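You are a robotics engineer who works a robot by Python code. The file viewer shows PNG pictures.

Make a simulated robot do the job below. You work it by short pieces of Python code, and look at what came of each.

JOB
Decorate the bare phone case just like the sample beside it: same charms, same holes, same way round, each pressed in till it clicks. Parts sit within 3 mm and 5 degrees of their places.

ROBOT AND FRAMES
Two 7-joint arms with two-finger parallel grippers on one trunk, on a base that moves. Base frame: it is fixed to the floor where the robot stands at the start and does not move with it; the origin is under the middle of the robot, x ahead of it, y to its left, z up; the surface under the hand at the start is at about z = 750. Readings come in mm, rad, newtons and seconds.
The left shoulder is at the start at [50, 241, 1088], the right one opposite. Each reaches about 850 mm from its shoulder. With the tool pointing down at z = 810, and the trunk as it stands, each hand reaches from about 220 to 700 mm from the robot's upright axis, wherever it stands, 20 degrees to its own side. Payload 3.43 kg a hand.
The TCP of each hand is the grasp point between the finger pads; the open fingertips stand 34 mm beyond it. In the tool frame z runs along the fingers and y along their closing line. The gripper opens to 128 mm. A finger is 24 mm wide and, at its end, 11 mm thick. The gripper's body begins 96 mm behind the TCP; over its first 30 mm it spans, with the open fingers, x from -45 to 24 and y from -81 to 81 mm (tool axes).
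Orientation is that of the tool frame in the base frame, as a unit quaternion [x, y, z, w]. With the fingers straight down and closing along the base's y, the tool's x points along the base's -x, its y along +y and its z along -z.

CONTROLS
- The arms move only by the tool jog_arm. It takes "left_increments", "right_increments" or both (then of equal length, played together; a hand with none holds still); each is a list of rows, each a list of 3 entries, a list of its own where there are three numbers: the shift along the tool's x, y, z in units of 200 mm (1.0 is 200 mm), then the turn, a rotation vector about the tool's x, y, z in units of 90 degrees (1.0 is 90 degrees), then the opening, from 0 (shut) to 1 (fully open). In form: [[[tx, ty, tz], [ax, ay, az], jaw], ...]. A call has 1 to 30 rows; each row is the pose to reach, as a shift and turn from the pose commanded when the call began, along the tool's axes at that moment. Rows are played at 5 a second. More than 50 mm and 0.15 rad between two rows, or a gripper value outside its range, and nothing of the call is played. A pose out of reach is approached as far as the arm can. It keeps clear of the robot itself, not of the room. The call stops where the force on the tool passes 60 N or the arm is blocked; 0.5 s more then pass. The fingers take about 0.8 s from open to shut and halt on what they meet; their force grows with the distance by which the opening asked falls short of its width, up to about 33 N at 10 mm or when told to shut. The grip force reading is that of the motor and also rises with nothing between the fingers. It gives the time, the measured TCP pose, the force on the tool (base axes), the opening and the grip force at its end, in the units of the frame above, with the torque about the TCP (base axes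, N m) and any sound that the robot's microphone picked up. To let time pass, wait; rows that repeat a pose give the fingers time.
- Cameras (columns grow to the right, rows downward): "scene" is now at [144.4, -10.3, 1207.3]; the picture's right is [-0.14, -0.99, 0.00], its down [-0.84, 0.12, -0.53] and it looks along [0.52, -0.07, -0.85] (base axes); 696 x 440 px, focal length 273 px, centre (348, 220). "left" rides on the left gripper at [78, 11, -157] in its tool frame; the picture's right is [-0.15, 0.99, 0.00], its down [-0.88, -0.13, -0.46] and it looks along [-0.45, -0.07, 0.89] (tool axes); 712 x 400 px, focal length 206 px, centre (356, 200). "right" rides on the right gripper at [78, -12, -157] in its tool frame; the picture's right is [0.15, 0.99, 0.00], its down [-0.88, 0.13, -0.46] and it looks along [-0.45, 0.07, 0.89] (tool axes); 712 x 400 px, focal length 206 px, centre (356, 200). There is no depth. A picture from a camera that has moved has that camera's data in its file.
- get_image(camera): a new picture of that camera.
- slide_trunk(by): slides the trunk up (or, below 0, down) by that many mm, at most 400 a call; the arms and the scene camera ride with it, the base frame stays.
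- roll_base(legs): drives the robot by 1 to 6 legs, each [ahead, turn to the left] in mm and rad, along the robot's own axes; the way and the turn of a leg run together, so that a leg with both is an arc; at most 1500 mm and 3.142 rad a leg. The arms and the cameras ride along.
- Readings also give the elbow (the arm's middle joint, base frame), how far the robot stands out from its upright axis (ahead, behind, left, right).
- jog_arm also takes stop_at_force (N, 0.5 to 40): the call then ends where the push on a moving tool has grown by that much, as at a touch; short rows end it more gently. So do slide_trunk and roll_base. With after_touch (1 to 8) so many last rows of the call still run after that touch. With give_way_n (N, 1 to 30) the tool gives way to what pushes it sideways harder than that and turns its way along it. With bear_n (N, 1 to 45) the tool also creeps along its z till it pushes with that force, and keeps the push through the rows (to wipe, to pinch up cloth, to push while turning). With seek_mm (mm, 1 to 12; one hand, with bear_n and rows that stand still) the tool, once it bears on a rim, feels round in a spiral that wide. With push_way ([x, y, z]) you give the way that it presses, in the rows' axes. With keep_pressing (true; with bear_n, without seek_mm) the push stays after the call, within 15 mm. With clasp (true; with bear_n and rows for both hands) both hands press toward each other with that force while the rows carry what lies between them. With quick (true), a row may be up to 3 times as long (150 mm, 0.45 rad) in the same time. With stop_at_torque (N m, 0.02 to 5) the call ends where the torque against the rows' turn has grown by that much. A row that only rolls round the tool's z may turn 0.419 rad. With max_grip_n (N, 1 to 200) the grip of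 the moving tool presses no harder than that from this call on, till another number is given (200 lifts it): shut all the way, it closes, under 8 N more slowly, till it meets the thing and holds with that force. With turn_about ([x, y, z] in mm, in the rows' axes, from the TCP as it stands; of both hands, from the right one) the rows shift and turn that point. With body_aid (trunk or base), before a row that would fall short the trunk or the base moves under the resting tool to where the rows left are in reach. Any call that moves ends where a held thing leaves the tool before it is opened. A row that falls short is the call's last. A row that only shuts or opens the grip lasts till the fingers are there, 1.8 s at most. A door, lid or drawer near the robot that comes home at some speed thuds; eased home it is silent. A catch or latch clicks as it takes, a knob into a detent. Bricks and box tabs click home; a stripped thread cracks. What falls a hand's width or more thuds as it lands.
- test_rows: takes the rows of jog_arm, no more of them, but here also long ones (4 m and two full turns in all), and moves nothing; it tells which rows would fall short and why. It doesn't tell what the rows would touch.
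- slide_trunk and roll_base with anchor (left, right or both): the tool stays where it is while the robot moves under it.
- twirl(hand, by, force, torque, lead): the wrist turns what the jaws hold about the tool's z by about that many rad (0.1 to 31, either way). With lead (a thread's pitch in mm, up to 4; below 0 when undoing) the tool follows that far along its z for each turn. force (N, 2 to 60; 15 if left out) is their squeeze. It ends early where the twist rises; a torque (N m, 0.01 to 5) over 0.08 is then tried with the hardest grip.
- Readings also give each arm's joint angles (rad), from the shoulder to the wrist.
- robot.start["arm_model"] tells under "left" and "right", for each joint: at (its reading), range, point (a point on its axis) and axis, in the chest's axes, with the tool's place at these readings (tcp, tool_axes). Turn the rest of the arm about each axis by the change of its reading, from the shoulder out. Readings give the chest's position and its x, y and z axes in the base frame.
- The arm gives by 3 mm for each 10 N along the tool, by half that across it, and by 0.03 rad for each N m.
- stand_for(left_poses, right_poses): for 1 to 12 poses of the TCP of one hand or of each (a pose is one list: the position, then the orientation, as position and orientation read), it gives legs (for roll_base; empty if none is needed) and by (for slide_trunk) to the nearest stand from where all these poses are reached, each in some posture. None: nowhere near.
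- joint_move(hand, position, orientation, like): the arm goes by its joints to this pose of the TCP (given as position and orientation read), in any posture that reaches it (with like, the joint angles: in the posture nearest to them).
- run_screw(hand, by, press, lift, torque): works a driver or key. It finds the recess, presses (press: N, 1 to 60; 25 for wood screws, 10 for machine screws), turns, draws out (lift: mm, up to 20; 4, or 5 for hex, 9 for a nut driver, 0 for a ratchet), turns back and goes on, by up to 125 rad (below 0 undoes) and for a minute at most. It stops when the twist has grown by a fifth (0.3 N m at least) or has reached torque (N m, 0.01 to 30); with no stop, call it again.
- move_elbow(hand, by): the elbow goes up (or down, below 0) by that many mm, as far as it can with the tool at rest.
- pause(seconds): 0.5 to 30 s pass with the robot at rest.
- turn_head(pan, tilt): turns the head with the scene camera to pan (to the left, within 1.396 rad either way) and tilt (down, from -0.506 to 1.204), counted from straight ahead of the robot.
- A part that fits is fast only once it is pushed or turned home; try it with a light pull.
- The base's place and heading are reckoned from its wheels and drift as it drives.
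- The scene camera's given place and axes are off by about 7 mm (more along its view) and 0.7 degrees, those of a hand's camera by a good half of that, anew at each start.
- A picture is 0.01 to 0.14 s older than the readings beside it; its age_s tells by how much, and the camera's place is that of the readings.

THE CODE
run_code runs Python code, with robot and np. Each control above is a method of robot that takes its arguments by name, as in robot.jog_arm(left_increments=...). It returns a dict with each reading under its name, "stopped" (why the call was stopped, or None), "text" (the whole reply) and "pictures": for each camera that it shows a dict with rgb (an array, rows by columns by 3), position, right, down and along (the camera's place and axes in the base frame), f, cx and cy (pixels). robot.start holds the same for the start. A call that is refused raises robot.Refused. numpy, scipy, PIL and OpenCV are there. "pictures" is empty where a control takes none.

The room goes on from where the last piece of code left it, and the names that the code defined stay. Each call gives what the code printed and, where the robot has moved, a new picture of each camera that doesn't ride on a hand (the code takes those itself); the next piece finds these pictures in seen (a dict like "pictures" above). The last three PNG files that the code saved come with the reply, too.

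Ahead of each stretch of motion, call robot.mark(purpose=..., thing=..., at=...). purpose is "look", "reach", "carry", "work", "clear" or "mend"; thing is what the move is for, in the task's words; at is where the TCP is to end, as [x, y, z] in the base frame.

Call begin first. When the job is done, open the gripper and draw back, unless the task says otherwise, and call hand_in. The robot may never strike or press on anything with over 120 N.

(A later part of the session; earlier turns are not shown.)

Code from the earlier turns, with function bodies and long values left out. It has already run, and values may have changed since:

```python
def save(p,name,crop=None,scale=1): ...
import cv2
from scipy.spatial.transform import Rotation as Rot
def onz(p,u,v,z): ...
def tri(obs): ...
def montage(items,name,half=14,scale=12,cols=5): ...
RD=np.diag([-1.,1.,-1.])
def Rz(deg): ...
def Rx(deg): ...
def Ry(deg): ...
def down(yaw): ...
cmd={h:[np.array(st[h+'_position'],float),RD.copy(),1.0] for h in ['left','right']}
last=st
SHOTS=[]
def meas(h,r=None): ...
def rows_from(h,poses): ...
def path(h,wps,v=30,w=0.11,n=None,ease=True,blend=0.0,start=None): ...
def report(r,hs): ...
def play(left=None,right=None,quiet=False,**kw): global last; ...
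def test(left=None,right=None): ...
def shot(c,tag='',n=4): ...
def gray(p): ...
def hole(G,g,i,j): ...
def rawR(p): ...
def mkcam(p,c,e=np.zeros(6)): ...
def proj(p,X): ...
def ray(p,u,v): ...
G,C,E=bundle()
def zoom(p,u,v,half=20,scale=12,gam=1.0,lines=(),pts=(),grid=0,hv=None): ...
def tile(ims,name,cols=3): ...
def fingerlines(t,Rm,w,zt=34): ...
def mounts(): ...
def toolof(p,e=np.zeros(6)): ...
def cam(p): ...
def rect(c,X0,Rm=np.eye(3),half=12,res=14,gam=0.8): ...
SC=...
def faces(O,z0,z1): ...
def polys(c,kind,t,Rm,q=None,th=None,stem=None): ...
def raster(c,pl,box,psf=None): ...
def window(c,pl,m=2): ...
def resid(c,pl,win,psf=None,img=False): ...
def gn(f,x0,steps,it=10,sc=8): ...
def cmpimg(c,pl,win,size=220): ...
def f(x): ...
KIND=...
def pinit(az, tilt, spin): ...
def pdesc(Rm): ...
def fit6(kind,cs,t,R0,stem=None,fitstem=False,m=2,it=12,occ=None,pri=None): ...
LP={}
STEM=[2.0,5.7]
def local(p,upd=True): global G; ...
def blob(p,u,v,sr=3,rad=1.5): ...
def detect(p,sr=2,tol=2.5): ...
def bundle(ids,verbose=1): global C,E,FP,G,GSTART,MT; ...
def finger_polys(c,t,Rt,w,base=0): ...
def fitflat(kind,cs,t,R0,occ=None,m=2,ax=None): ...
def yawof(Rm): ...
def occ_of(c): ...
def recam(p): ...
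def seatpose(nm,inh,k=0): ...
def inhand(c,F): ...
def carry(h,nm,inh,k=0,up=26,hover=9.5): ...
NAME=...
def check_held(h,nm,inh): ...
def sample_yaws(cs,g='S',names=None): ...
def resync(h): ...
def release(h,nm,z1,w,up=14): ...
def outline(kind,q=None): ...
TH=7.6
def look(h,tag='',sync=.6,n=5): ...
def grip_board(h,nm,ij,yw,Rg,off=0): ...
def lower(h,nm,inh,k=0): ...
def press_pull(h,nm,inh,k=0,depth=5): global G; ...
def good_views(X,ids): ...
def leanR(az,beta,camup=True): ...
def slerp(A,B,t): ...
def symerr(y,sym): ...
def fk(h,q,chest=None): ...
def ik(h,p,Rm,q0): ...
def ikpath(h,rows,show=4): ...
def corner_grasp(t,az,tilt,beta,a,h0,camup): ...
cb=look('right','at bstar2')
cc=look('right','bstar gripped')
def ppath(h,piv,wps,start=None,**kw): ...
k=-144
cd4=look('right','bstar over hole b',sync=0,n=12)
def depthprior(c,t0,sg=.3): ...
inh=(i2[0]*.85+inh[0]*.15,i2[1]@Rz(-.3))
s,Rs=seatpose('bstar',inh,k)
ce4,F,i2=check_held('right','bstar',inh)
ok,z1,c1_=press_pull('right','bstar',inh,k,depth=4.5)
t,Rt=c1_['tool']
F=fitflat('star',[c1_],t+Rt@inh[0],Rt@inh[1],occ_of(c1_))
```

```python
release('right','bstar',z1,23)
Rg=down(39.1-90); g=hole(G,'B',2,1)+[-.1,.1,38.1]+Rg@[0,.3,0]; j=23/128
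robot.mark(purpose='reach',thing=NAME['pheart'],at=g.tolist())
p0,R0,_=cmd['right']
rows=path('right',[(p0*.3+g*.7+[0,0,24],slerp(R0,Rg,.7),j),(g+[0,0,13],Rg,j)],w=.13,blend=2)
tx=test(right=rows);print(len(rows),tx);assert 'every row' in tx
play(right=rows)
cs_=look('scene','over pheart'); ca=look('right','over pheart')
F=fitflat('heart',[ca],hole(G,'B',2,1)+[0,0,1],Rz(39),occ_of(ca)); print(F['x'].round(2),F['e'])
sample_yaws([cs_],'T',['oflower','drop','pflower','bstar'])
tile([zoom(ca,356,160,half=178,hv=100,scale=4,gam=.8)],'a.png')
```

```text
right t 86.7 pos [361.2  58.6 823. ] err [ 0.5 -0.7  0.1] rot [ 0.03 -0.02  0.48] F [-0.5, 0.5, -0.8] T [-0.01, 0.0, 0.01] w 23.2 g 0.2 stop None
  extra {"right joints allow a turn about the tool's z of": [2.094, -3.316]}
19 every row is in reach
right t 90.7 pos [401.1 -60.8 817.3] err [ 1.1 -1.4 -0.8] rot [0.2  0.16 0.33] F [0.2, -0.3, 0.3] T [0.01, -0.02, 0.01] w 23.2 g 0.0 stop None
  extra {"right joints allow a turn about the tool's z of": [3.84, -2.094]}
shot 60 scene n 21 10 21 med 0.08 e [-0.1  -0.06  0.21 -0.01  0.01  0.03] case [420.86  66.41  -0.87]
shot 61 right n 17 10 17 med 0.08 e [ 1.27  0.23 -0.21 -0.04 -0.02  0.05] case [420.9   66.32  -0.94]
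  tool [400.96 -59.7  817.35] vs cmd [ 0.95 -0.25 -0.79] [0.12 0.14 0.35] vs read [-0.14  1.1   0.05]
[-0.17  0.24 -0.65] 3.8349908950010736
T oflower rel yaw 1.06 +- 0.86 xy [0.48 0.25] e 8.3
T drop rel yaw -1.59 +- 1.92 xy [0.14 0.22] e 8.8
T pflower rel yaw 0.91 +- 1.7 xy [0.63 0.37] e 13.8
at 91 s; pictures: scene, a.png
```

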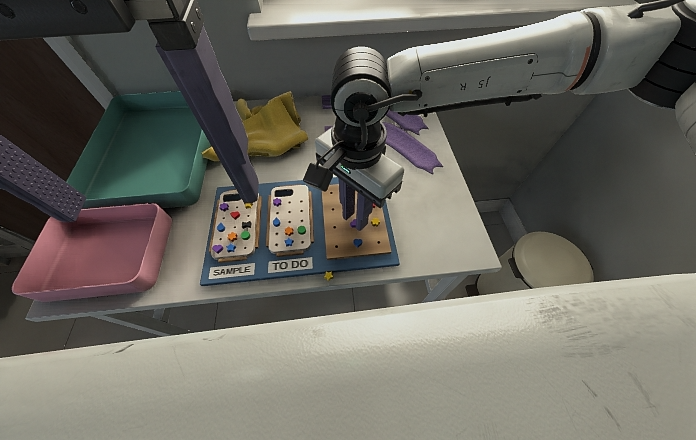

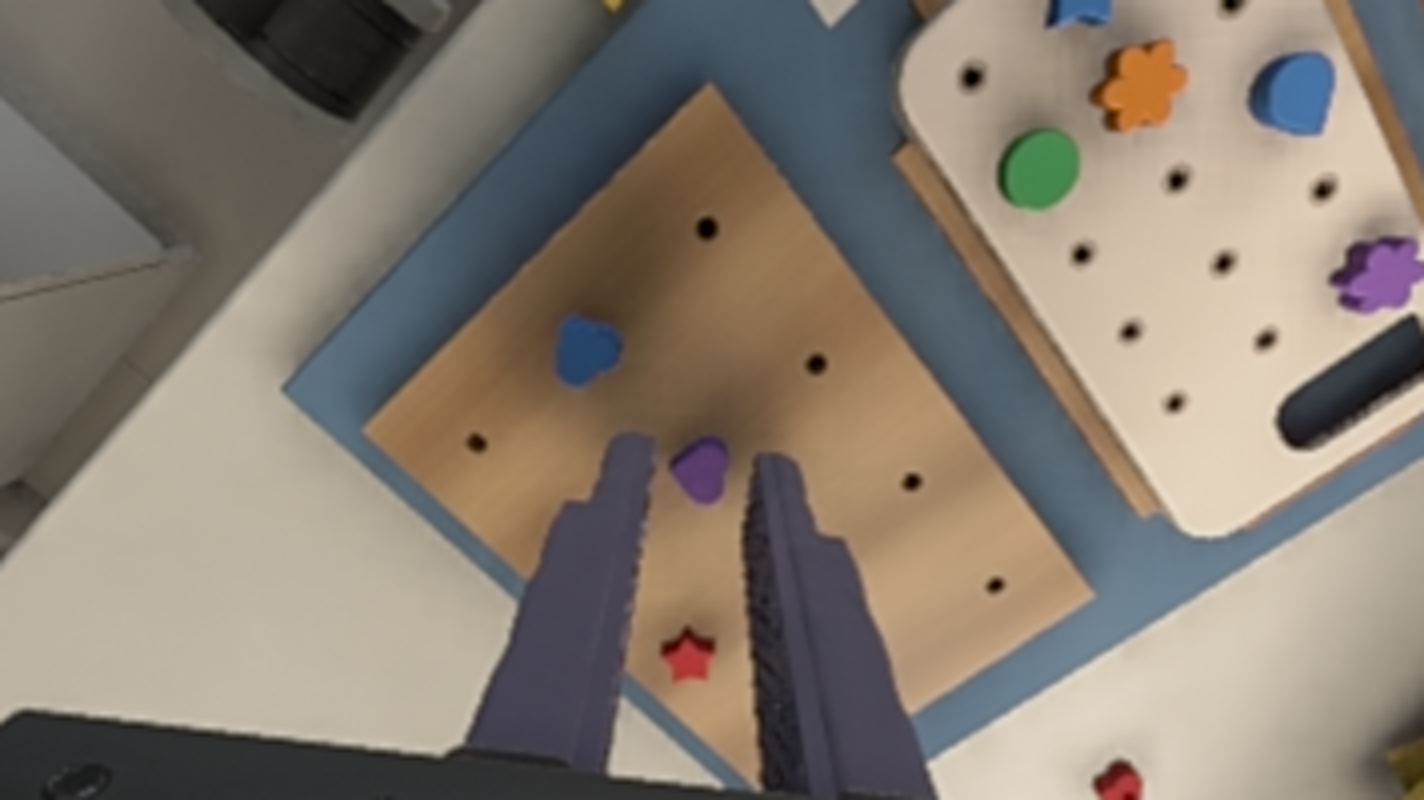

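```python
Rg=down(38.7-90)
cc,F0,inh=grip_board('right','pheart',(2,1),39,Rg)
assert 12.5<last['right_gripper_width']<16
inh=(inh[0],RD.T@Rz(90))
s,Rs=seatpose('pheart',inh); tx=test(right=[(cmd['right'][0]+[0,0,28],Rg,0),(s+[0,0,26],Rs,0),(s,Rs,0)]);print(tx);assert 'every row' in tx
carry('right','pheart',inh)
cd5,F,i2=check_held('right','pheart',inh)
tile([zoom(cd5,356,180,half=60,scale=5,gam=.8),cmpimg(*F['pl'][0]),rect(cd5,F['t']+[0,0,7.6],Rz(G[3]),res=20,gam=.6)],'a.png')
```

```text
right t 93.0 pos [400.  -59.2 804. ] err [ 0.2  0.4 -1.1] rot [0.2  0.16 0.12] F [-0.2, 0.0, 1.1] T [0.0, 0.01, -0.02] w 14.2 g 31.6 stop None
  extra {'left_mean force': [-0.56, 0.12, 0.27], 'right_mean force': [-0.22, -0.2, -0.08], "right joints allow a turn about the tool's z of": [3.84, -2.094]}
shot 62 right n 17 9 17 med 0.06 e [ 0.33 -0.59  0.44 -0.03 -0.01  0.01] case [420.93  66.37  -0.91]
  tool [400.67 -59.44 804.07] vs cmd [ 0.89  0.19 -1.07] [0.08 0.2  0.13] vs read [ 0.67 -0.24  0.07]
in hand [ 0.51 -0.07 36.04] [ 0.68  0.22 -1.01] 4.4
every row is in reach
right t 96.4 pos [373.1  90.  817.6] err [-1.4 -0.6  0.7] rot [ 0.32 -0.16  0.59] F [0.8, -0.3, -0.5] T [0.02, 0.01, -0.01] w 14.2 g 32.1 stop None
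  extra {"right joints allow a turn about the tool's z of": [2.967, -2.967]}
shot 63 right n 13 7 13 med 0.04 e [ 0.31 -0.88 -0.72 -0.03  0.   -0.03] case [420.9   66.24  -0.93]
  tool [372.54  90.73 817.45] vs cmd [-1.92  0.17  0.52] [0.25 0.02 0.62] vs read [-0.56  0.73 -0.15]
in hand [ 0.02 -0.02 36.04] was [ 0.51 -0.07 36.04] yaw -0.61 dyaw -0.32 case -0.93 off hole [-1.87 -0.03 10.02] e 6.6 [0.13 0.13 1.5 ]
at 96 s; pictures: scene, a.png
```

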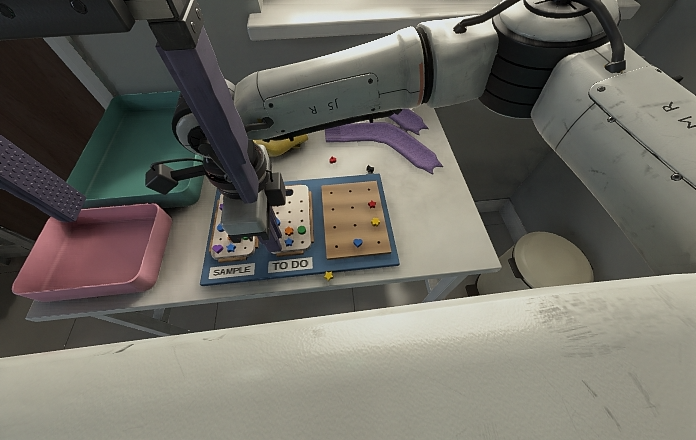

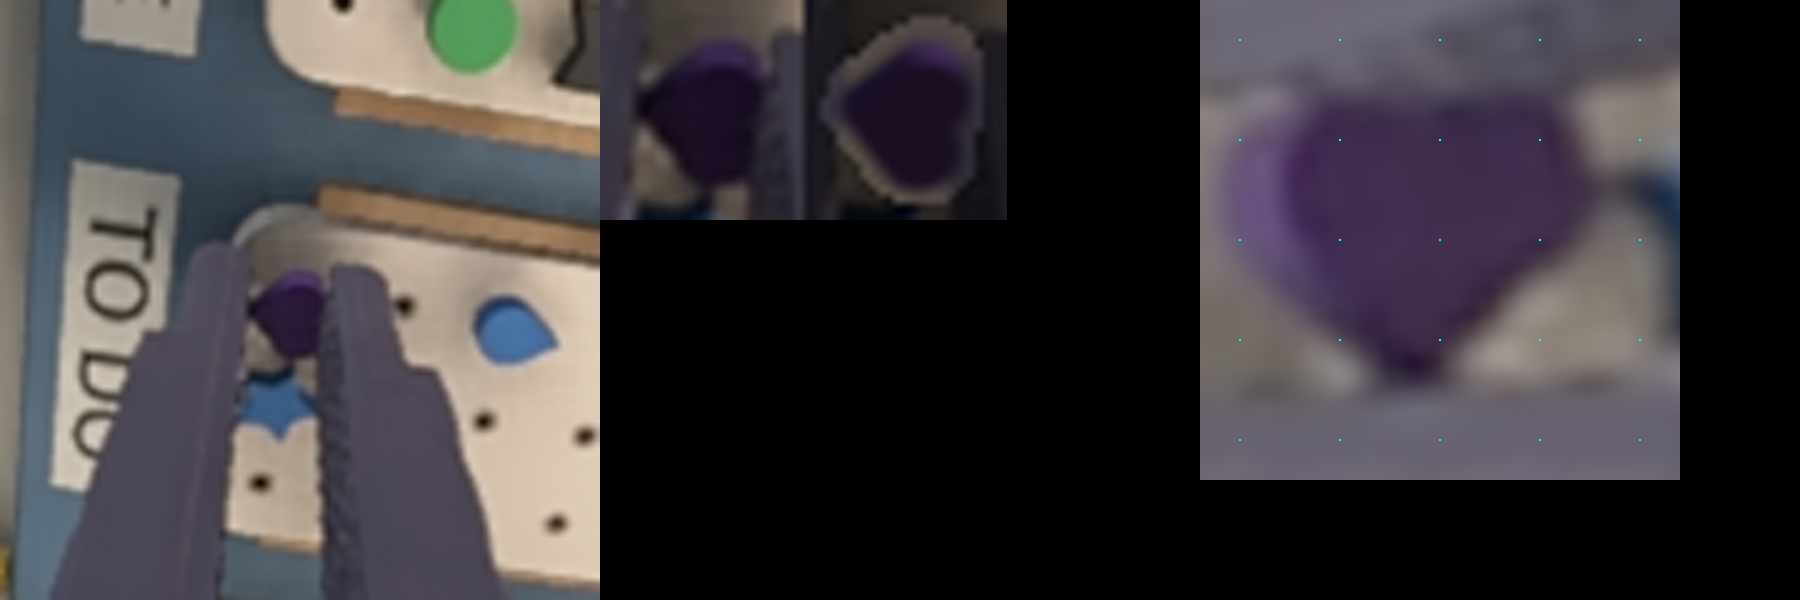

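```python
cmd['right'][0]+=(cd5['tool'][0]-cmd['right'][0])*.45
cmd['right'][1]=Rz(.3)@cmd['right'][1]
inh=(np.array([.15,-.1,36.2]),inh[1])
r,ce5,F,i2=lower('right','pheart',inh)
if not r['stopped'] and abs(symerr(yawof(F['R']),360))<2.2:
    ok,z1,c1_=press_pull('right','pheart',inh,depth=4.5); print(ok)
```

```text
right t 97.7 pos [374.4  90.  809.3] err [-0.1 -0.8  0. ] rot [ 0.32 -0.    0.12] F [-0.1, 0.3, 0.5] T [0.05, -0.04, -0.02] w 14.2 g 31.9 stop None
  extra {"right joints allow a turn about the tool's z of": [2.967, -2.967]}
shot 64 right n 13 7 13 med 0.04 e [ 0.96  0.39 -0.89  0.02  0.    0.02] case [420.95  66.19  -0.94]
  tool [374.4   90.05 809.21] vs cmd [-0.07 -0.74 -0.08] [ 0.3  -0.    0.14] vs read [ 0.    0.05 -0.09]
in hand [ 0.25 -0.07 36.2 ] was [ 0.15 -0.1  36.2 ] yaw -1.0 dyaw -0.22 case -0.94 off hole [-0.09 -0.42  1.62] e 4.9 [0.09 0.09 1.21]
right t 98.6 pos [374.3  89.6 807.3] err [-0.1 -0.7  4.2] rot [0.33 0.16 0.2 ] F [-2.6, -2.0, 10.2] T [-0.07, 0.09, -0.02] w 14.3 g 31.5 stop None
  extra {"right joints allow a turn about the tool's z of": [2.967, -2.967], 'heard': 'snap'}
shot 65 right n 13 7 13 med 0.03 e [-0.09 -0.97  0.16 -0.05 -0.    0.02] case [420.87  66.35  -0.98]
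  tool [374.46  90.34 807.32] vs cmd [ 0.02 -0.01  4.22] [0.39 0.14 0.21] vs read [0.16 0.74 0.02]
HEARD snap z-seat -0.28
right t 99.4 pos [376.   89.5 808.8] err [ 1.6 -0.8 -1.1] rot [0.25 0.24 0.28] F [-0.9, 0.7, -1.3] T [0.04, 0.1, -0.03] w 14.3 g 31.3 stop None
  extra {"right joints allow a turn about the tool's z of": [2.967, -2.967]}
shot 66 right n 13 7 13 med 0.05 e [ 1.3  -0.74 -1.16  0.02 -0.04  0.  ] case [421.65  65.71  -0.86]
  tool [374.93  90.37 808.68] vs cmd [ 0.5   0.03 -1.24] [0.24 0.22 0.21] vs read [-1.07  0.87 -0.12]
pull: case px [0.26 0.35 0.09 0.17 0.26 0.08 0.12] others px [1.07 1.04 1.06 0.89 0.76 0.53] rose 1.36
True
at 99 s; pictures: scene
```

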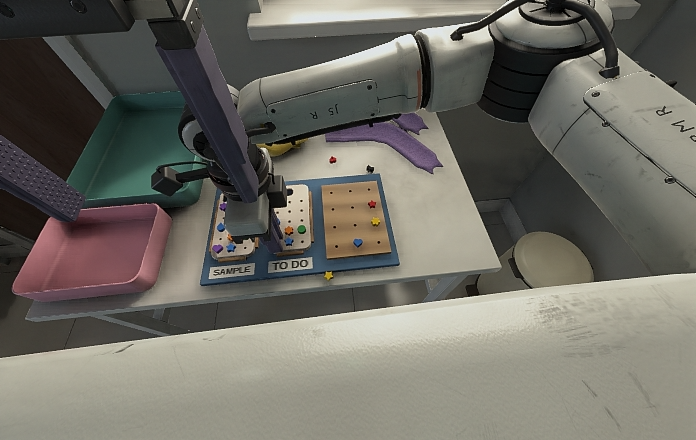

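```python
release('right','pheart',z1,22)
Fy=fitflat('star',good_views(LP['ystar']['t'],[3,6,9,13,21,28,30,36,40,63]),LP['ystar']['t'],Rz(28.2),ax=np.eye(3)); print(Fy['t'].round(2),yawof(Fy['R']),Fy['sd'].round(2))
yy=yawof(Fy['R']); Rg=down(yy+144); g=Fy['t']+Rg@[-7.5,0,-36.8]; j=24/128
p0,R0,_=cmd['right']; n=19
rr=path('right',[(p0*.3+g*.7+[0,0,26],slerp(R0,Rg,.7),j),(g+[0,0,16],Rg,j)],w=.13,blend=2,n=n)
rr=[(p,Rm,25.5/128) for p,Rm,_ in rr]
RL=Rx(-90)@RD
ll=path('left',[([320,215,1055],Rx(-35)@RD,.3),([400,230,960],RL,26/128)],blend=3,n=n)
tx=test(left=ll,right=rr);print(tx);assert 'every row' in tx
ikpath('left',ll,6)
robot.mark(purpose='reach',thing=NAME['ystar'],at=g.tolist())
play(left=ll,right=rr);print(last['left_joint angles'],last['left_elbow'],last['chest position'])
cs_=look('scene','over ystar'); ca=look('right','over ystar')
F=fitflat('star',[ca],Fy['t'],Fy['R'],occ_of(ca)); print(F['x'].round(2),F['e'])
sample_yaws([ca],'T',['oflower','drop','pflower','bstar','pheart'])
tile([zoom(ca,356,130,half=200,hv=130,scale=3.5,gam=.8)],'a.png')
```

```text
right t 101.2 pos [375.6  89.9 821.5] err [ 1.2 -0.4  0.2] rot [ 0.4  -0.25  0.12] F [0.2, 1.1, 0.5] T [-0.02, -0.01, 0.0] w 22.2 g 0.1 stop None
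  extra {"right joints allow a turn about the tool's z of": [2.967, -2.967]}
[306.07   0.83 756.04] 28.954976042282464 [0.03 0.03 0.07 0.23]
every row is in reach
0 [ 2.03  0.62 -1.21  2.06 -0.91  1.88 -1.51] 0.0 elbow [ 282.  406. 1211.] wrist [ 281.  124. 1317.]
6 [ 1.71  1.23 -1.07  2.15 -0.89  1.59 -2.04] 0.0 elbow [ 166.  528. 1112.] wrist [ 315.  313. 1260.]
12 [ 1.32  1.51 -1.27  1.96 -0.48  1.19 -2.9 ] 0.0 elbow [  86.  550. 1083.] wrist [ 365.  439. 1099.]
18 [ 0.21  1.02 -0.16  1.69 -0.56  1.39 -3.  ] 0.0 elbow [103. 504. 929.] wrist [400. 466. 960.]
left t 107.6 pos [399.5 228.9 959.7] err [-0.5 -1.1 -0.3] rot [ 0.16  0.24 -0.08] F [-0.6, -0.3, 0.1] T [-0.03, 0.02, 0.0] w 26.3 g 0.0 stop None
right t 107.6 pos [299.6   1.7 807.9] err [ 1.  -0.1 -0.9] rot [ 0.34 -0.14 -0.06] F [-0.8, -0.6, 0.3] T [0.03, 0.01, 0.0] w 25.3 g 0.1 stop None
  extra {"left joints allow a turn about the tool's z of": [0.349, -6.283], "right joints allow a turn about the tool's z of": [1.047, -4.887]}
[0.197, 0.723, 0.115, 1.677, -0.843, 1.588, -2.786] [117.6, 447.5, 867.8] [0.2, 0.4, 1093.1]
shot 67 scene n 8 0 8 med 0.11 e [-0.2  -0.1   0.22 -0.02  0.    0.04] case [420.87  66.35  -0.98]
shot 68 right n 7 3 7 med 0.1 e [ 0.08 -1.36 -0.14 -0.02 -0.01  0.01] case [420.88  66.35  -0.97]
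  tool [299.61   1.19 807.92] vs cmd [ 0.98 -0.57 -0.92] [ 0.23 -0.03  0.04] vs read [ 0.01 -0.51  0.02]
[ 0.1  -0.13  1.9 ] 7.700717316218021
T oflower rel yaw 0.37 +- 0.28 xy [0.01 0.22] e 6.5
Traceback (most recent call last):
  File "code27", line 21, in fitflat
    x,e,sd=gn(lambda x:np.concatenate([resid(*a) for a in pls(x)]),[0]*(n+1),[.25]*n+[2],it=15)
           ~~^^^^^^^^^^^^^^^^^^^^^^^^^^^^^^^^^^^^^^^^^^^^^^^^^^^^^^^^^^^^^^^^^^^^^^^^^^^^^^^^^^
  File "code9", line 64, in gn
    r=f(x)
  File "code27", line 21, in <lambda>
    x,e,sd=gn(lambda x:np.concatenate([resid(*a) for a in pls(x)]),[0]*(n+1),[.25]*n+[2],it=15)
                                       ~~~~~^^^^
  File "code9", line 58, in resid
    co=np.linalg.solve(Am.T@Am+1e-3*np.eye(Am.shape[1]),Am.T@I[mask])
                                                             ~^^^^^^
IndexError: boolean index did not match indexed array along axis 0; size of axis is 0 but size of corresponding boolean axis is 45
at 108 s; pictures: scene
```

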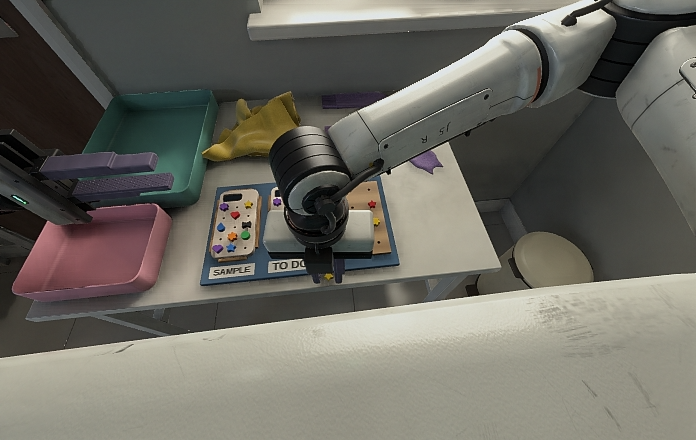

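```python
def sample_yaws(cs,g='S',names=None):
    out=[]
    for nm in names or SC:
        if nm=='round': continue
        h0=hole(G,g,*SC[nm]); cc_=[c for c in cs if 32<proj(c,h0)[0]<670 and 28<proj(c,h0)[1]<(245 if c['cam']!='scene' else 400)]
        if not cc_: continue
        F=fitflat(KIND[nm],cc_,h0,Rz(G[7 if g=='S' else 3])); print(g,nm,'rel yaw',F['x'][2].round(2),'+-',F['sd'][2].round(2),'xy',F['x'][:2].round(2),'e',round(F['e'],1)); out.append(F)
    return out
sample_yaws([ca],'T',['oflower','drop','pflower','bstar','pheart'])
tile([zoom(ca,356,130,half=200,hv=130,scale=3,gam=.8),rect(ca,Fy['t']+[0,0,7.6],Rz(yy),res=20,gam=.8)],'a.png')
```

```text
T oflower rel yaw 0.37 +- 0.28 xy [0.01 0.22] e 6.5
T bstar rel yaw -1.34 +- 0.43 xy [-0.1   0.18] e 7.1
T pheart rel yaw 0.52 +- 0.41 xy [-0.04  0.18] e 5.9
at 108 s; pictures: none, as the robot has not moved
```

```python
yy2=yy+.9; Rg=down(yy2+144); g=F['t']+Rg@[-7.5,0,-36.8]; j=25.5/128
cmd['right'][1]=Rot.from_rotvec([.25,0,0],degrees=True).as_matrix()@cmd['right'][1]
robot.mark(purpose='reach',thing=NAME['ystar'],at=g.tolist())
r=play(right=path('right',[(g,Rg,j)],v=6),stop_at_force=4)
cb=look('right','at ystar'); t,Rt=cb['tool']
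F1=fitflat('star',[cb],F['t'],F['R'],occ_of(cb)); print(F1['x'].round(2),inhand(cb,F1)[0].round(2),yawof(F1['R']),yy2)
tile([zoom(cb,355,180,half=40,scale=8,gam=.7),cmpimg(*F1['pl'][0])],'a.png')
```

```text
right t 108.9 pos [299.9   0.8 793.7] err [ 1.1 -0.8  0.9] rot [-0.23  0.01  0.07] F [-0.2, -0.2, -0.5] T [-0.01, -0.01, -0.03] w 25.3 g 0.1 stop None
  extra {"right joints allow a turn about the tool's z of": [1.047, -4.887]}
shot 69 right n 5 1 5 med 0.07 e [-0.8  -0.79 -0.65 -0.01  0.01 -0.01] case [420.88  66.35  -0.97]
  tool [299.41   0.82 793.05] vs cmd [ 0.65 -0.75  0.21] [-0.25  0.13  0.19] vs read [-0.49  0.02 -0.65]
[-0.44 -0.05 -0.83] [ 6.52 -0.51 36.99] 30.02784004574836 29.854976042282463
at 109 s; pictures: scene, a.png
```

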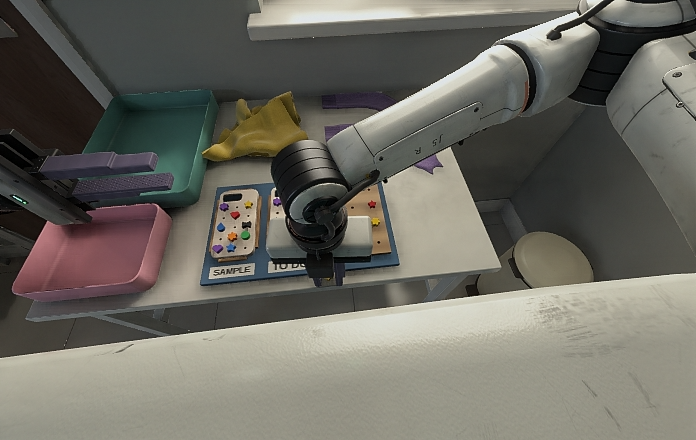

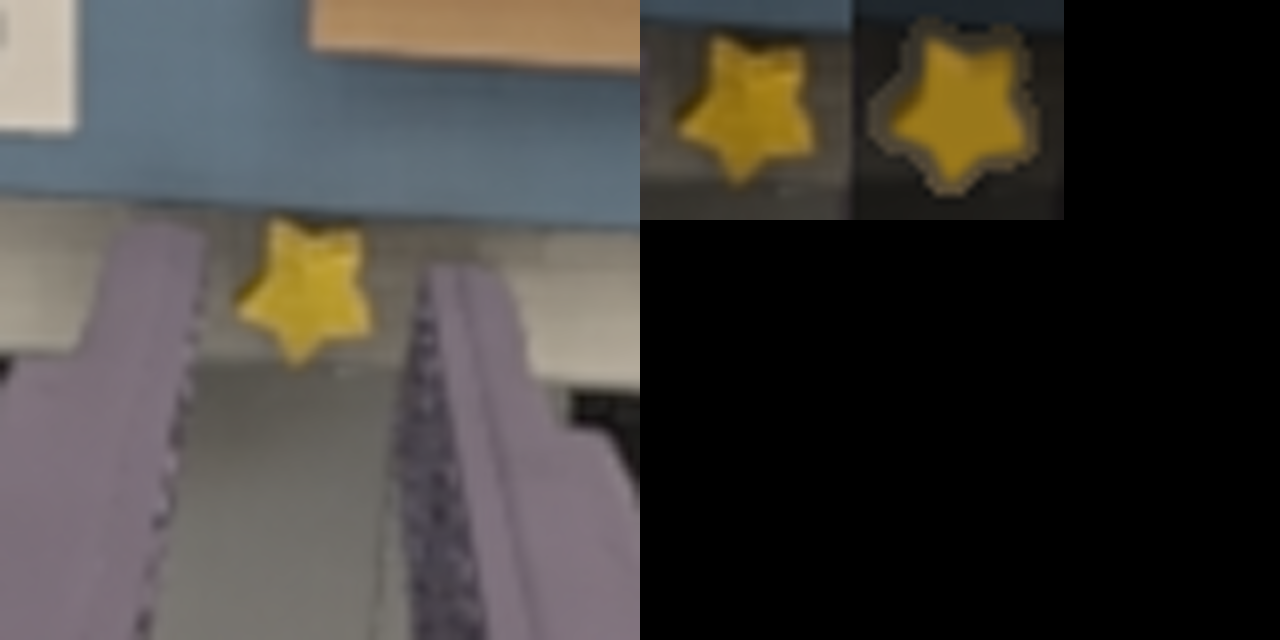

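```python
g=cmd['right'][0]+Rg@[0,-.35,.2]
r=play(right=[(g,Rg,21/128),(g,Rg,14/128),(g,Rg,0)])
cc=look('right','ystar gripped')
F1=fitflat('star',[cc],F1['t'],F1['R'],occ_of(cc)); inh=inhand(cc,F1); print(F1['x'].round(2),inh[0].round(2))
tile([zoom(cc,355,180,half=40,scale=8,gam=.7),cmpimg(*F1['pl'][0])],'b.png')
assert 14.5<last['right_gripper_width']<17 and abs(F1['x'][2])<6
inh=(inh[0],RD.T@Rz(0)); k=144
s,Rs=seatpose('ystar',inh,k); tx=test(right=[(cmd['right'][0]+[0,0,42],Rg,0),(s+[0,0,26],Rs,0),(s,Rs,0)]);print(tx);assert 'every row' in tx
carry('right','ystar',inh,k)
cd6,F,i2=check_held('right','ystar',inh)
tile([zoom(cd6,356,180,half=60,scale=5,gam=.8),cmpimg(*F['pl'][0]),rect(cd6,F['t']+[0,0,7.6],Rz(G[3]),res=20,gam=.7)],'a.png')
```

```text
right t 110.0 pos [298.    0.8 792.3] err [-1.2 -0.7 -0.5] rot [-0.23  0.01  0.07] F [0.4, -0.1, -0.8] T [0.02, 0.0, 0.01] w 16.0 g 31.9 stop None
  extra {'left_mean force': [0.09, -0.25, 0.02], 'right_mean force': [-0.19, -0.1, 0.19], "right joints allow a turn about the tool's z of": [1.047, -4.887]}
shot 70 right n 5 1 5 med 0.06 e [-0.75 -0.57 -0.46 -0.01  0.02  0.  ] case [420.88  66.35  -0.97]
  tool [298.44   0.97 792.9 ] vs cmd [-0.75 -0.5   0.13] [-0.17  0.03  0.25] vs read [0.44 0.17 0.6 ]
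[-0.75  0.34 -0.04] [ 6.64 -0.24 36.85]
every row is in reach
right t 113.7 pos [461.   44.5 817.4] err [-0.9 -0.9 -0.3] rot [-0.18  0.18 -0.01] F [0.0, 0.5, -0.2] T [-0.01, 0.0, 0.01] w 16.0 g 32.2 stop None
  extra {"right joints allow a turn about the tool's z of": [1.047, -4.887]}
shot 71 right n 13 2 12 med 0.11 e [-0.61 -1.75 -0.09 -0.01 -0.01  0.09] case [420.89  66.36  -0.98]
  tool [461.29  45.75 817.34] vs cmd [-0.64  0.34 -0.41] [-0.19  0.03  0.05] vs read [ 0.29  1.25 -0.06]
in hand [ 6.44 -0.04 36.85] was [ 6.64 -0.24 36.85] yaw 143.4 dyaw 0.33 case -0.98 off hole [-0.95  0.18  9.1 ] e 8.5 [0.12 0.11 0.97]
at 114 s; pictures: scene, b.png, a.png
```

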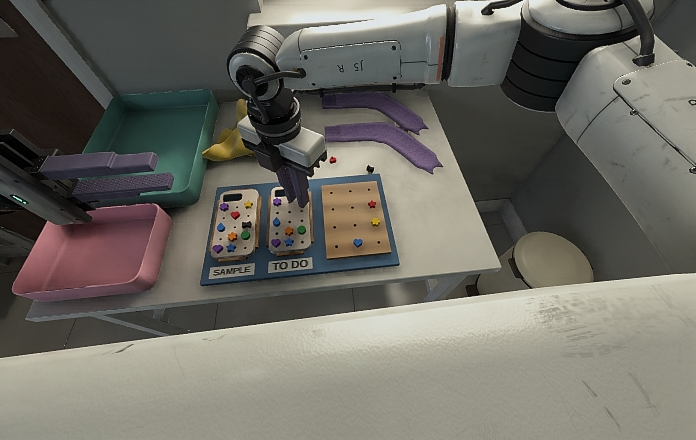

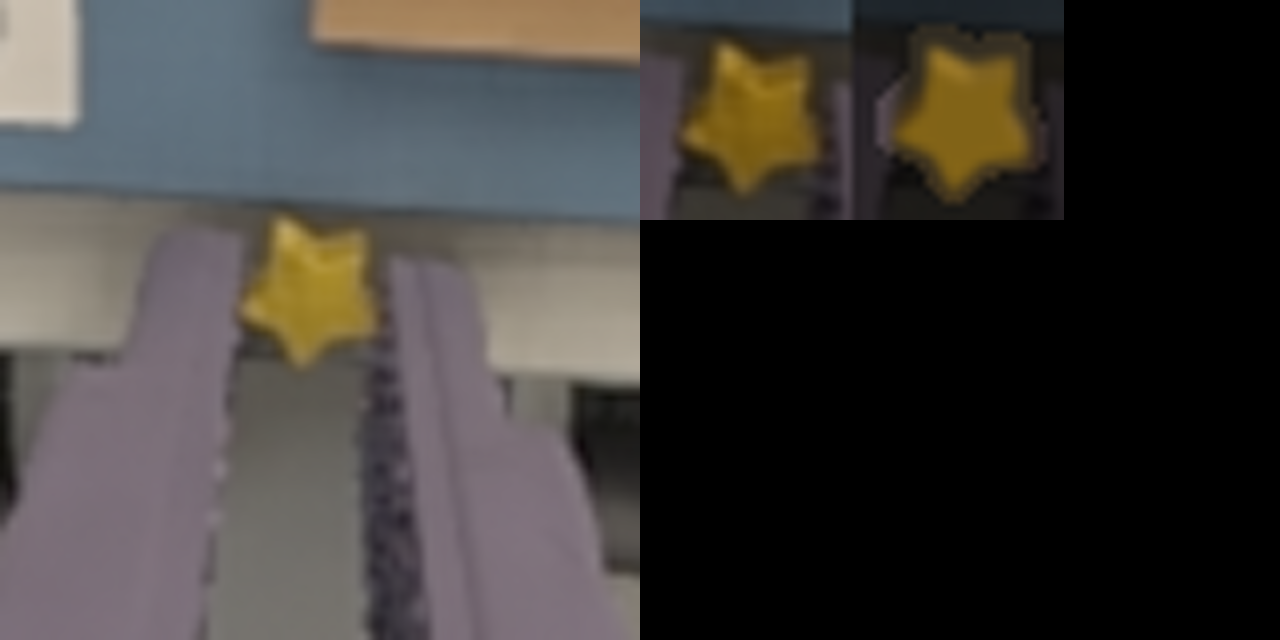

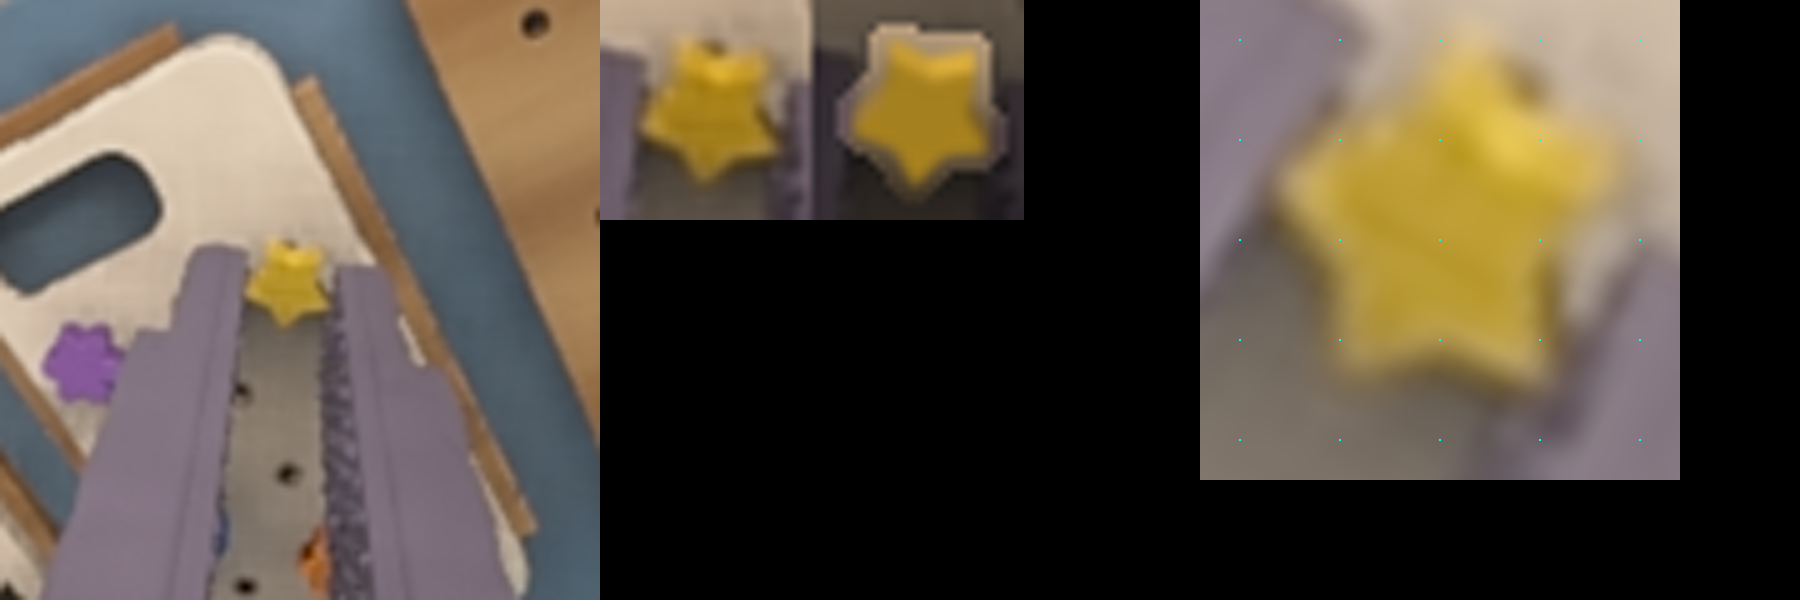

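```python
cs_=look('scene','ystar over hole',n=8)
old=cd6['tool'][0].copy(); local(SHOTS[cd6['id']],upd=False); cd6=recam(cd6); cmd['right'][0]+=.7*(cd6['tool'][0]-old); print(cd6['tool'][0]-old)
t,Rt=cd6['tool']; F6=fit6('star',[cd6],t+Rt@i2[0],Rt@i2[1],occ=occ_of(cd6),pri=depthprior(cd6,t+Rt@i2[0])); print(F6['x'].round(2),F6['sd'].round(2))
assert np.abs(F6['x'][3:]).max()<7
inh=i2
r,ce6,F,i2=lower('right','ystar',inh,k)
if not r['stopped'] and abs(symerr(yawof(F['R']),72))<2.2:
    ok,z1,c1_=press_pull('right','ystar',inh,k,depth=4.5); print(ok)
```

```text
shot 72 scene n 22 7 22 med 0.08 e [-0.15 -0.1   0.21 -0.02 -0.    0.05] case [421.03  66.43  -1.09]
shot 71 right n 13 2 13 med 0.11 e [-0.61 -1.67 -0.07 -0.02 -0.01  0.1 ] case [421.04  66.44  -1.09]
[ 0.01011827  0.03562111 -0.00233559]
[-0.07 -0.16 -0.36 -5.35 -1.68  0.18] [0.24 0.2  0.54 2.54 2.81 1.13]
right t 115.1 pos [463.9  46.4 810.7] err [1.6 0.9 0.8] rot [-0.29  0.22 -0.04] F [1.4, 0.5, -0.1] T [0.02, -0.03, -0.04] w 16.0 g 32.3 stop None
  extra {"right joints allow a turn about the tool's z of": [1.047, -4.887]}
shot 73 right n 12 2 12 med 0.13 e [-2.1  -1.36 -0.54 -0.04 -0.03  0.13] case [421.03  66.44  -1.09]
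  tool [462.73  46.25 810.69] vs cmd [0.39 0.77 0.74] [-0.11 -0.   -0.  ] vs read [-1.17 -0.15 -0.01]
in hand [ 6.44 -0.04 36.85] was [ 6.44 -0.04 36.85] yaw 142.91 dyaw 0.0 case -1.09 off hole [0.39 0.7  2.45] e 7.8 [0.1  0.09 0.82]
right t 116.1 pos [463.4  45.8 809.7] err [ 0.8 -0.1  6. ] rot [-0.22  0.07 -0.04] F [-0.7, -1.2, 11.0] T [-0.05, 0.0, -0.01] w 16.0 g 32.0 stop None
  extra {"right joints allow a turn about the tool's z of": [1.047, -4.887], 'heard': 'snap'}
shot 74 right n 12 2 12 med 0.15 e [-1.72 -0.61 -0.95 -0.   -0.07  0.08] case [421.03  66.44  -1.09]
  tool [462.37  46.11 808.61] vs cmd [-0.2   0.16  4.86] [-0.1  -0.06  0.01] vs read [-1.03  0.31 -1.09]
HEARD snap z-seat 0.36
right t 117.0 pos [462.4  46.6 811.4] err [-0.2  0.7  0.2] rot [-0.29  0.22 -0.04] F [-1.5, -0.7, -1.2] T [-0.01, 0.09, -0.02] w 16.0 g 32.3 stop None
  extra {"right joints allow a turn about the tool's z of": [1.047, -4.887]}
shot 75 right n 13 2 10 med 0.22 e [-1.31 -0.78 -0.4  -0.03 -0.06  0.07] case [421.03  66.46  -1.09]
  tool [462.59  46.77 810.48] vs cmd [ 0.02  0.83 -0.73] [-0.22  0.18  0.04] vs read [ 0.19  0.17 -0.92]
pull: case px [] others px [1.32 0.59 0.31 0.69 1.41 1.7  1.28 0.8  1.17] rose 1.87
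False
at 117 s; pictures: scene
```

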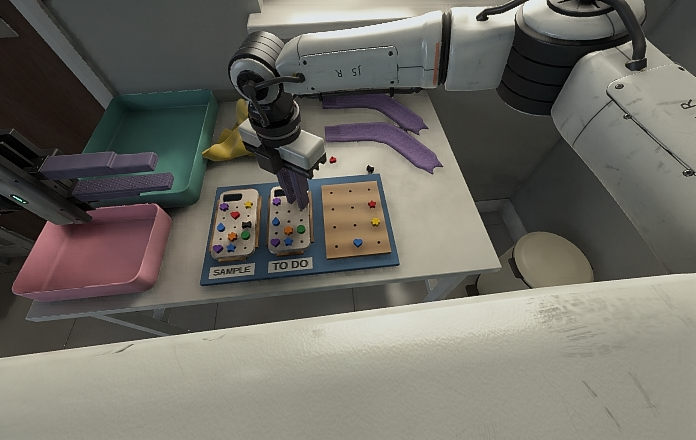

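```python
def shift_between(a,b,u,v,h=12):
    A=gray(SHOTS[a]);B=gray(SHOTS[b]);u=int(u);v=int(v)
    w=np.eye(2,3,dtype=np.float32)
    cv2.findTransformECC(A[v-h:v+h,u-h:u+h].astype(np.float32),B[v-h:v+h,u-h:u+h].astype(np.float32),w,cv2.MOTION_TRANSLATION,(3,100,1e-5),None,1)
    return w[:,2].round(2)
q=proj(c1_,hole(G,'T',0,0)+[0,0,7]); sc_=shift_between(74,75,q[0]-3,q[1],8); s2_=shift_between(74,75,*proj(c1_,hole(G,'T',0,1)+[24,5,0])); sb=shift_between(74,75,*proj(c1_,hole(G,'B',0,0)),8)
print('case',sc_,s2_,'board',sb)
assert np.linalg.norm(s2_)<.5*np.linalg.norm(sb)
release('right','ystar',z1,23)
Fw=fit6('bow',good_views(LP['bow']['t'],[3,33,35,40,42,2]),LP['bow']['t'],pinit(-34,90,0)); print(Fw['t'].round(2),pdesc(Fw['R']),Fw['sd'].round(2))
azw=pdesc(Fw['R'])[0]; g,Rg=corner_grasp(Fw['t'],azw,90,18,3.0,.5,False); j=23/128
p0,R0,_=cmd['right']
rows=path('right',[(p0*.3+g*.7+[0,0,36],slerp(R0,Rg,.7),j),(g+Rg@[0,0,-22],Rg,j)],v=28,blend=1.2)
tx=test(right=rows+[(g,Rg,j)]);print(len(rows),tx);assert 'every row' in tx
robot.mark(purpose='reach',thing=NAME['bow'],at=g.tolist())
play(right=rows); print(last['right_joint angles'])
cs_=look('scene','over bow'); ca=look('right','over bow')
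F=fit6('bow',[ca]+good_views(Fw['t'],[33,35,40,42]),Fw['t'],Fw['R']); print(F['t'].round(2),pdesc(F['R']),F['e'],F['sd'].round(2))
tile([zoom(ca,356,140,half=240,hv=140,scale=3,gam=.8)],'a.png');tile([cmpimg(*a) for a in F['pl']],'b.png')
```

```text
case [-0.03 -0.64] [-0.08 -0.22] board [ 0.1  -0.54]
right t 118.9 pos [462.6  45.6 822.5] err [ 0.  -0.3 -0.1] rot [-0.36 -0.36 -0.15] F [0.7, 1.0, 0.4] T [0.01, 0.0, 0.0] w 22.7 g 0.0 stop None
  extra {"right joints allow a turn about the tool's z of": [1.047, -4.887]}
[ 546.6  -113.71  755.58] [-36.7  89.9   2.4] [0.1  0.04 0.1  0.72 0.84 0.49]
11 every row is in reach
right t 121.6 pos [ 570.1 -130.7  808.7] err [0.  0.5 0.3] rot [-0.19 -0.12  0.03] F [0.4, 0.1, -0.5] T [0.02, -0.01, -0.01] w 22.7 g 0.1 stop None
  extra {"right joints allow a turn about the tool's z of": [1.92, -4.014]}
[1.497, 0.237, -1.653, 0.721, -1.264, 1.588, 1.112]
shot 76 scene n 23 8 23 med 0.06 e [-0.11 -0.09  0.08 -0.01  0.    0.04] case [421.03  67.11  -1.  ]
shot 77 right few holes 1
  tool [ 571.15 -128.52  808.82] vs cmd [1.06 2.72 0.41] [-0.08 -0.15 -0.1 ] vs read [1.05 2.18 0.12]
[ 546.68 -113.66  755.55] [-36.7  90.    2.8] 11.893636620918207 [0.09 0.04 0.09 0.79 0.85 0.54]
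at 122 s; pictures: scene, a.png, b.png
```

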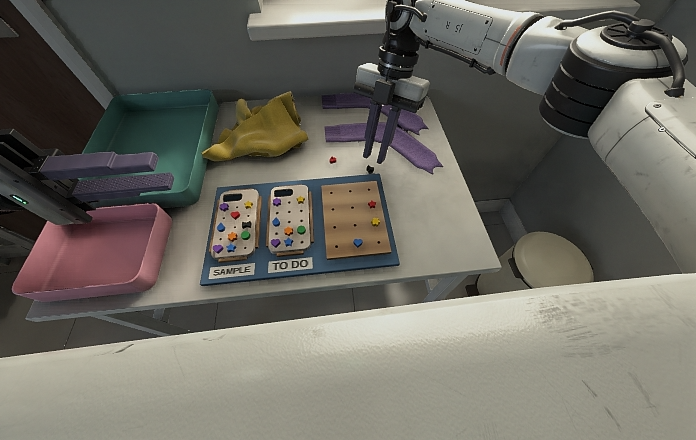

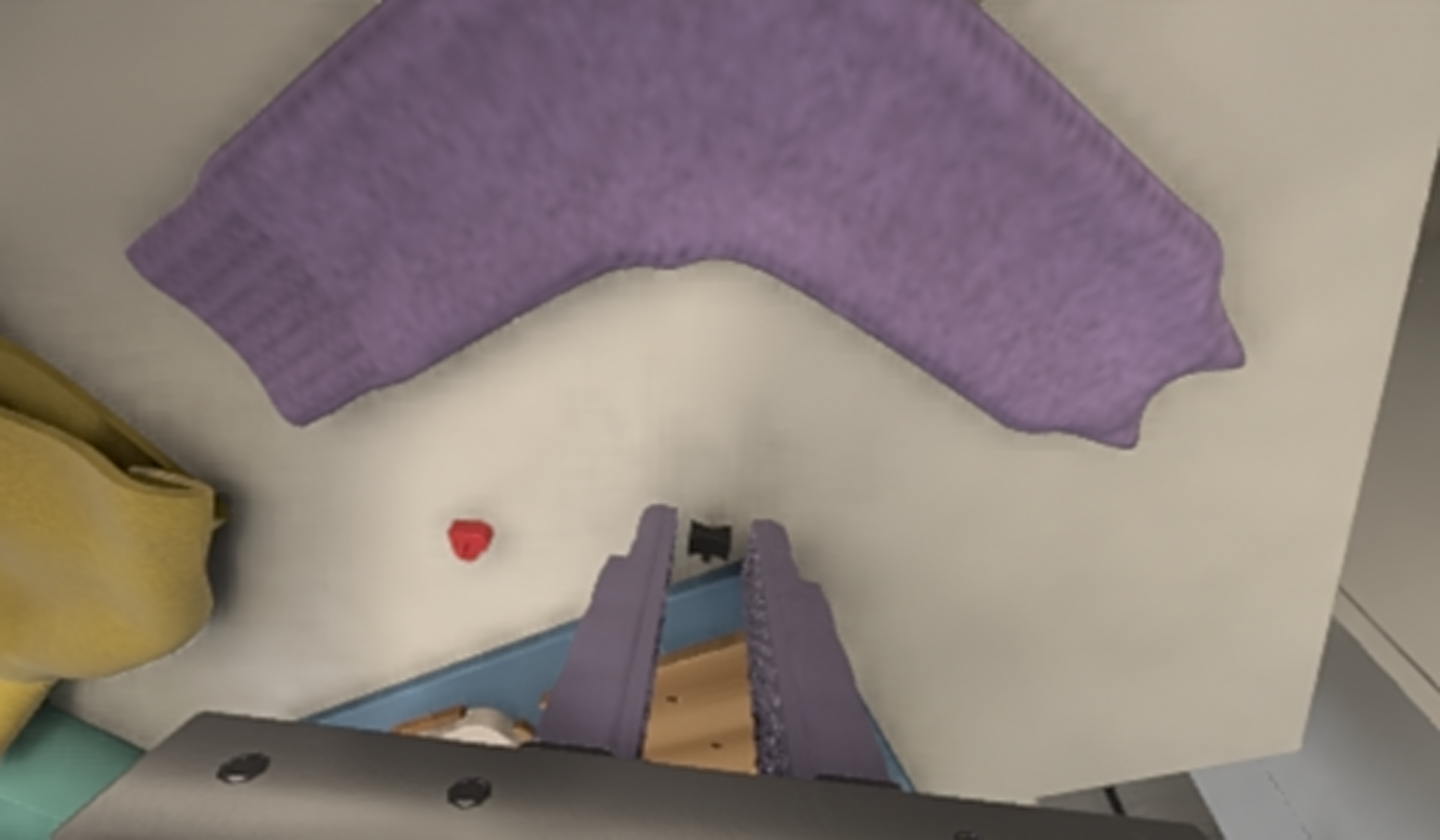

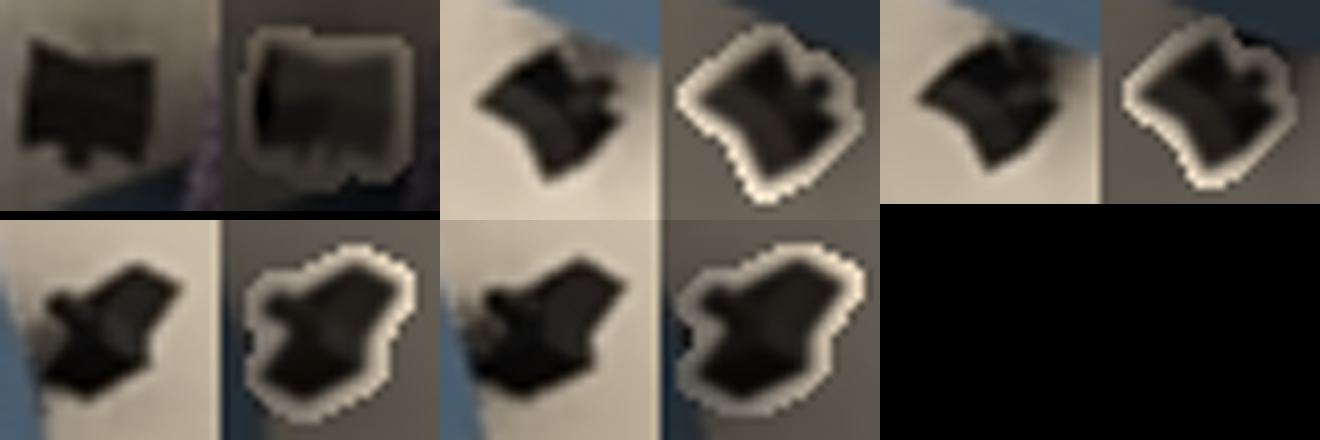

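```python
cmd['right'][0]=SHOTS[ca['id']]['cmd']['right'][0].copy()
def fittable(kind,cs,t,R0,occ=None,m=2):
    for rep in range(2):
        ws=[window(c,polys(c,kind,t,R0,stem=STEM),m+(2 if rep==0 else 0)) for c in cs]; oc=[occ(c) if occ else ([],[]) for c in cs]
        pose=lambda x:(t+[x[0],x[1],0],Rz(x[2])@R0)
        def pls(x): return [(c,o[0]+polys(c,kind,*pose(x),stem=STEM)+o[1],w) for c,w,o in zip(cs,ws,oc)]
        x,e,sd=gn(lambda x:np.concatenate([resid(*a) for a in pls(x)]),[0]*3,[.25,.25,2],it=15)
        pl=pls(x); t,R0=pose(x)
    return dict(t=t,R=R0,e=e,sd=sd,pl=pl)
F1=fittable('bow',[ca],Fw['t']+[1,2,0],pinit(azw,90,0),occ_of(ca)); print(F1['t']-Fw['t'],pdesc(F1['R']),F1['e'],F1['sd'])
test_t=ca['tool'][0]-(F1['t']-Fw['t']); print(test_t,test_t-cmd['right'][0])
Fh=fitflat('heart',good_views(LP['rheart']['t'],[3,24,26,40,42,48]),np.array([588,-33.5,758]),pinit(0,180,0),ax=np.eye(3)); print('heart',Fh['t'],Fh['x'],Fh['e'],Fh['sd'])
Fh6=fit6('heart',good_views(LP['rheart']['t'],[3,24,26,40,42,48]),Fh['t'],Fh['R']); print('heart6',Fh6['t'],pdesc(Fh6['R']),Fh6['e'],Fh6['sd'])
F2=fittable('heart',[ca],Fh['t']+[1,2,0],Fh['R']); print(F2['t']-Fh['t'],pdesc(F2['R']),F2['e'])
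tile([cmpimg(*F1['pl'][0]),cmpimg(*F2['pl'][0])]+[cmpimg(*a) for a in Fh['pl']],'a.png')
```

```text
[1.23462719 2.14325011 0.        ] [-36.4  90.    0. ] 4.727225074873208 [0.06404585 0.06358028 0.56924814]
[ 569.91780202 -130.6586105   808.82375237] [-0.1780184   0.572907    0.41029402]
heart [591.11482493 -33.22342513 757.65938372] [  3.11482493   0.27657487  -0.34061628 -13.49184923] 8.001682961357016 [0.04167471 0.03363305 0.04121756 0.47892383]
heart6 [590.98533441 -33.2026857  757.6804205 ] [137.  179.1 122.5] 7.859159876970502 [0.04692742 0.03867624 0.05226567 0.41345999 0.51296567 0.53895331]
solution.py:74: UserWarning: Gimbal lock detected. Setting third angle to zero since it is not possible to uniquely determine all angles.
[1.20139372 2.19907517 0.        ] [ 14.7 180.    0. ] 5.4585594626762735
at 122 s; pictures: a.png
```

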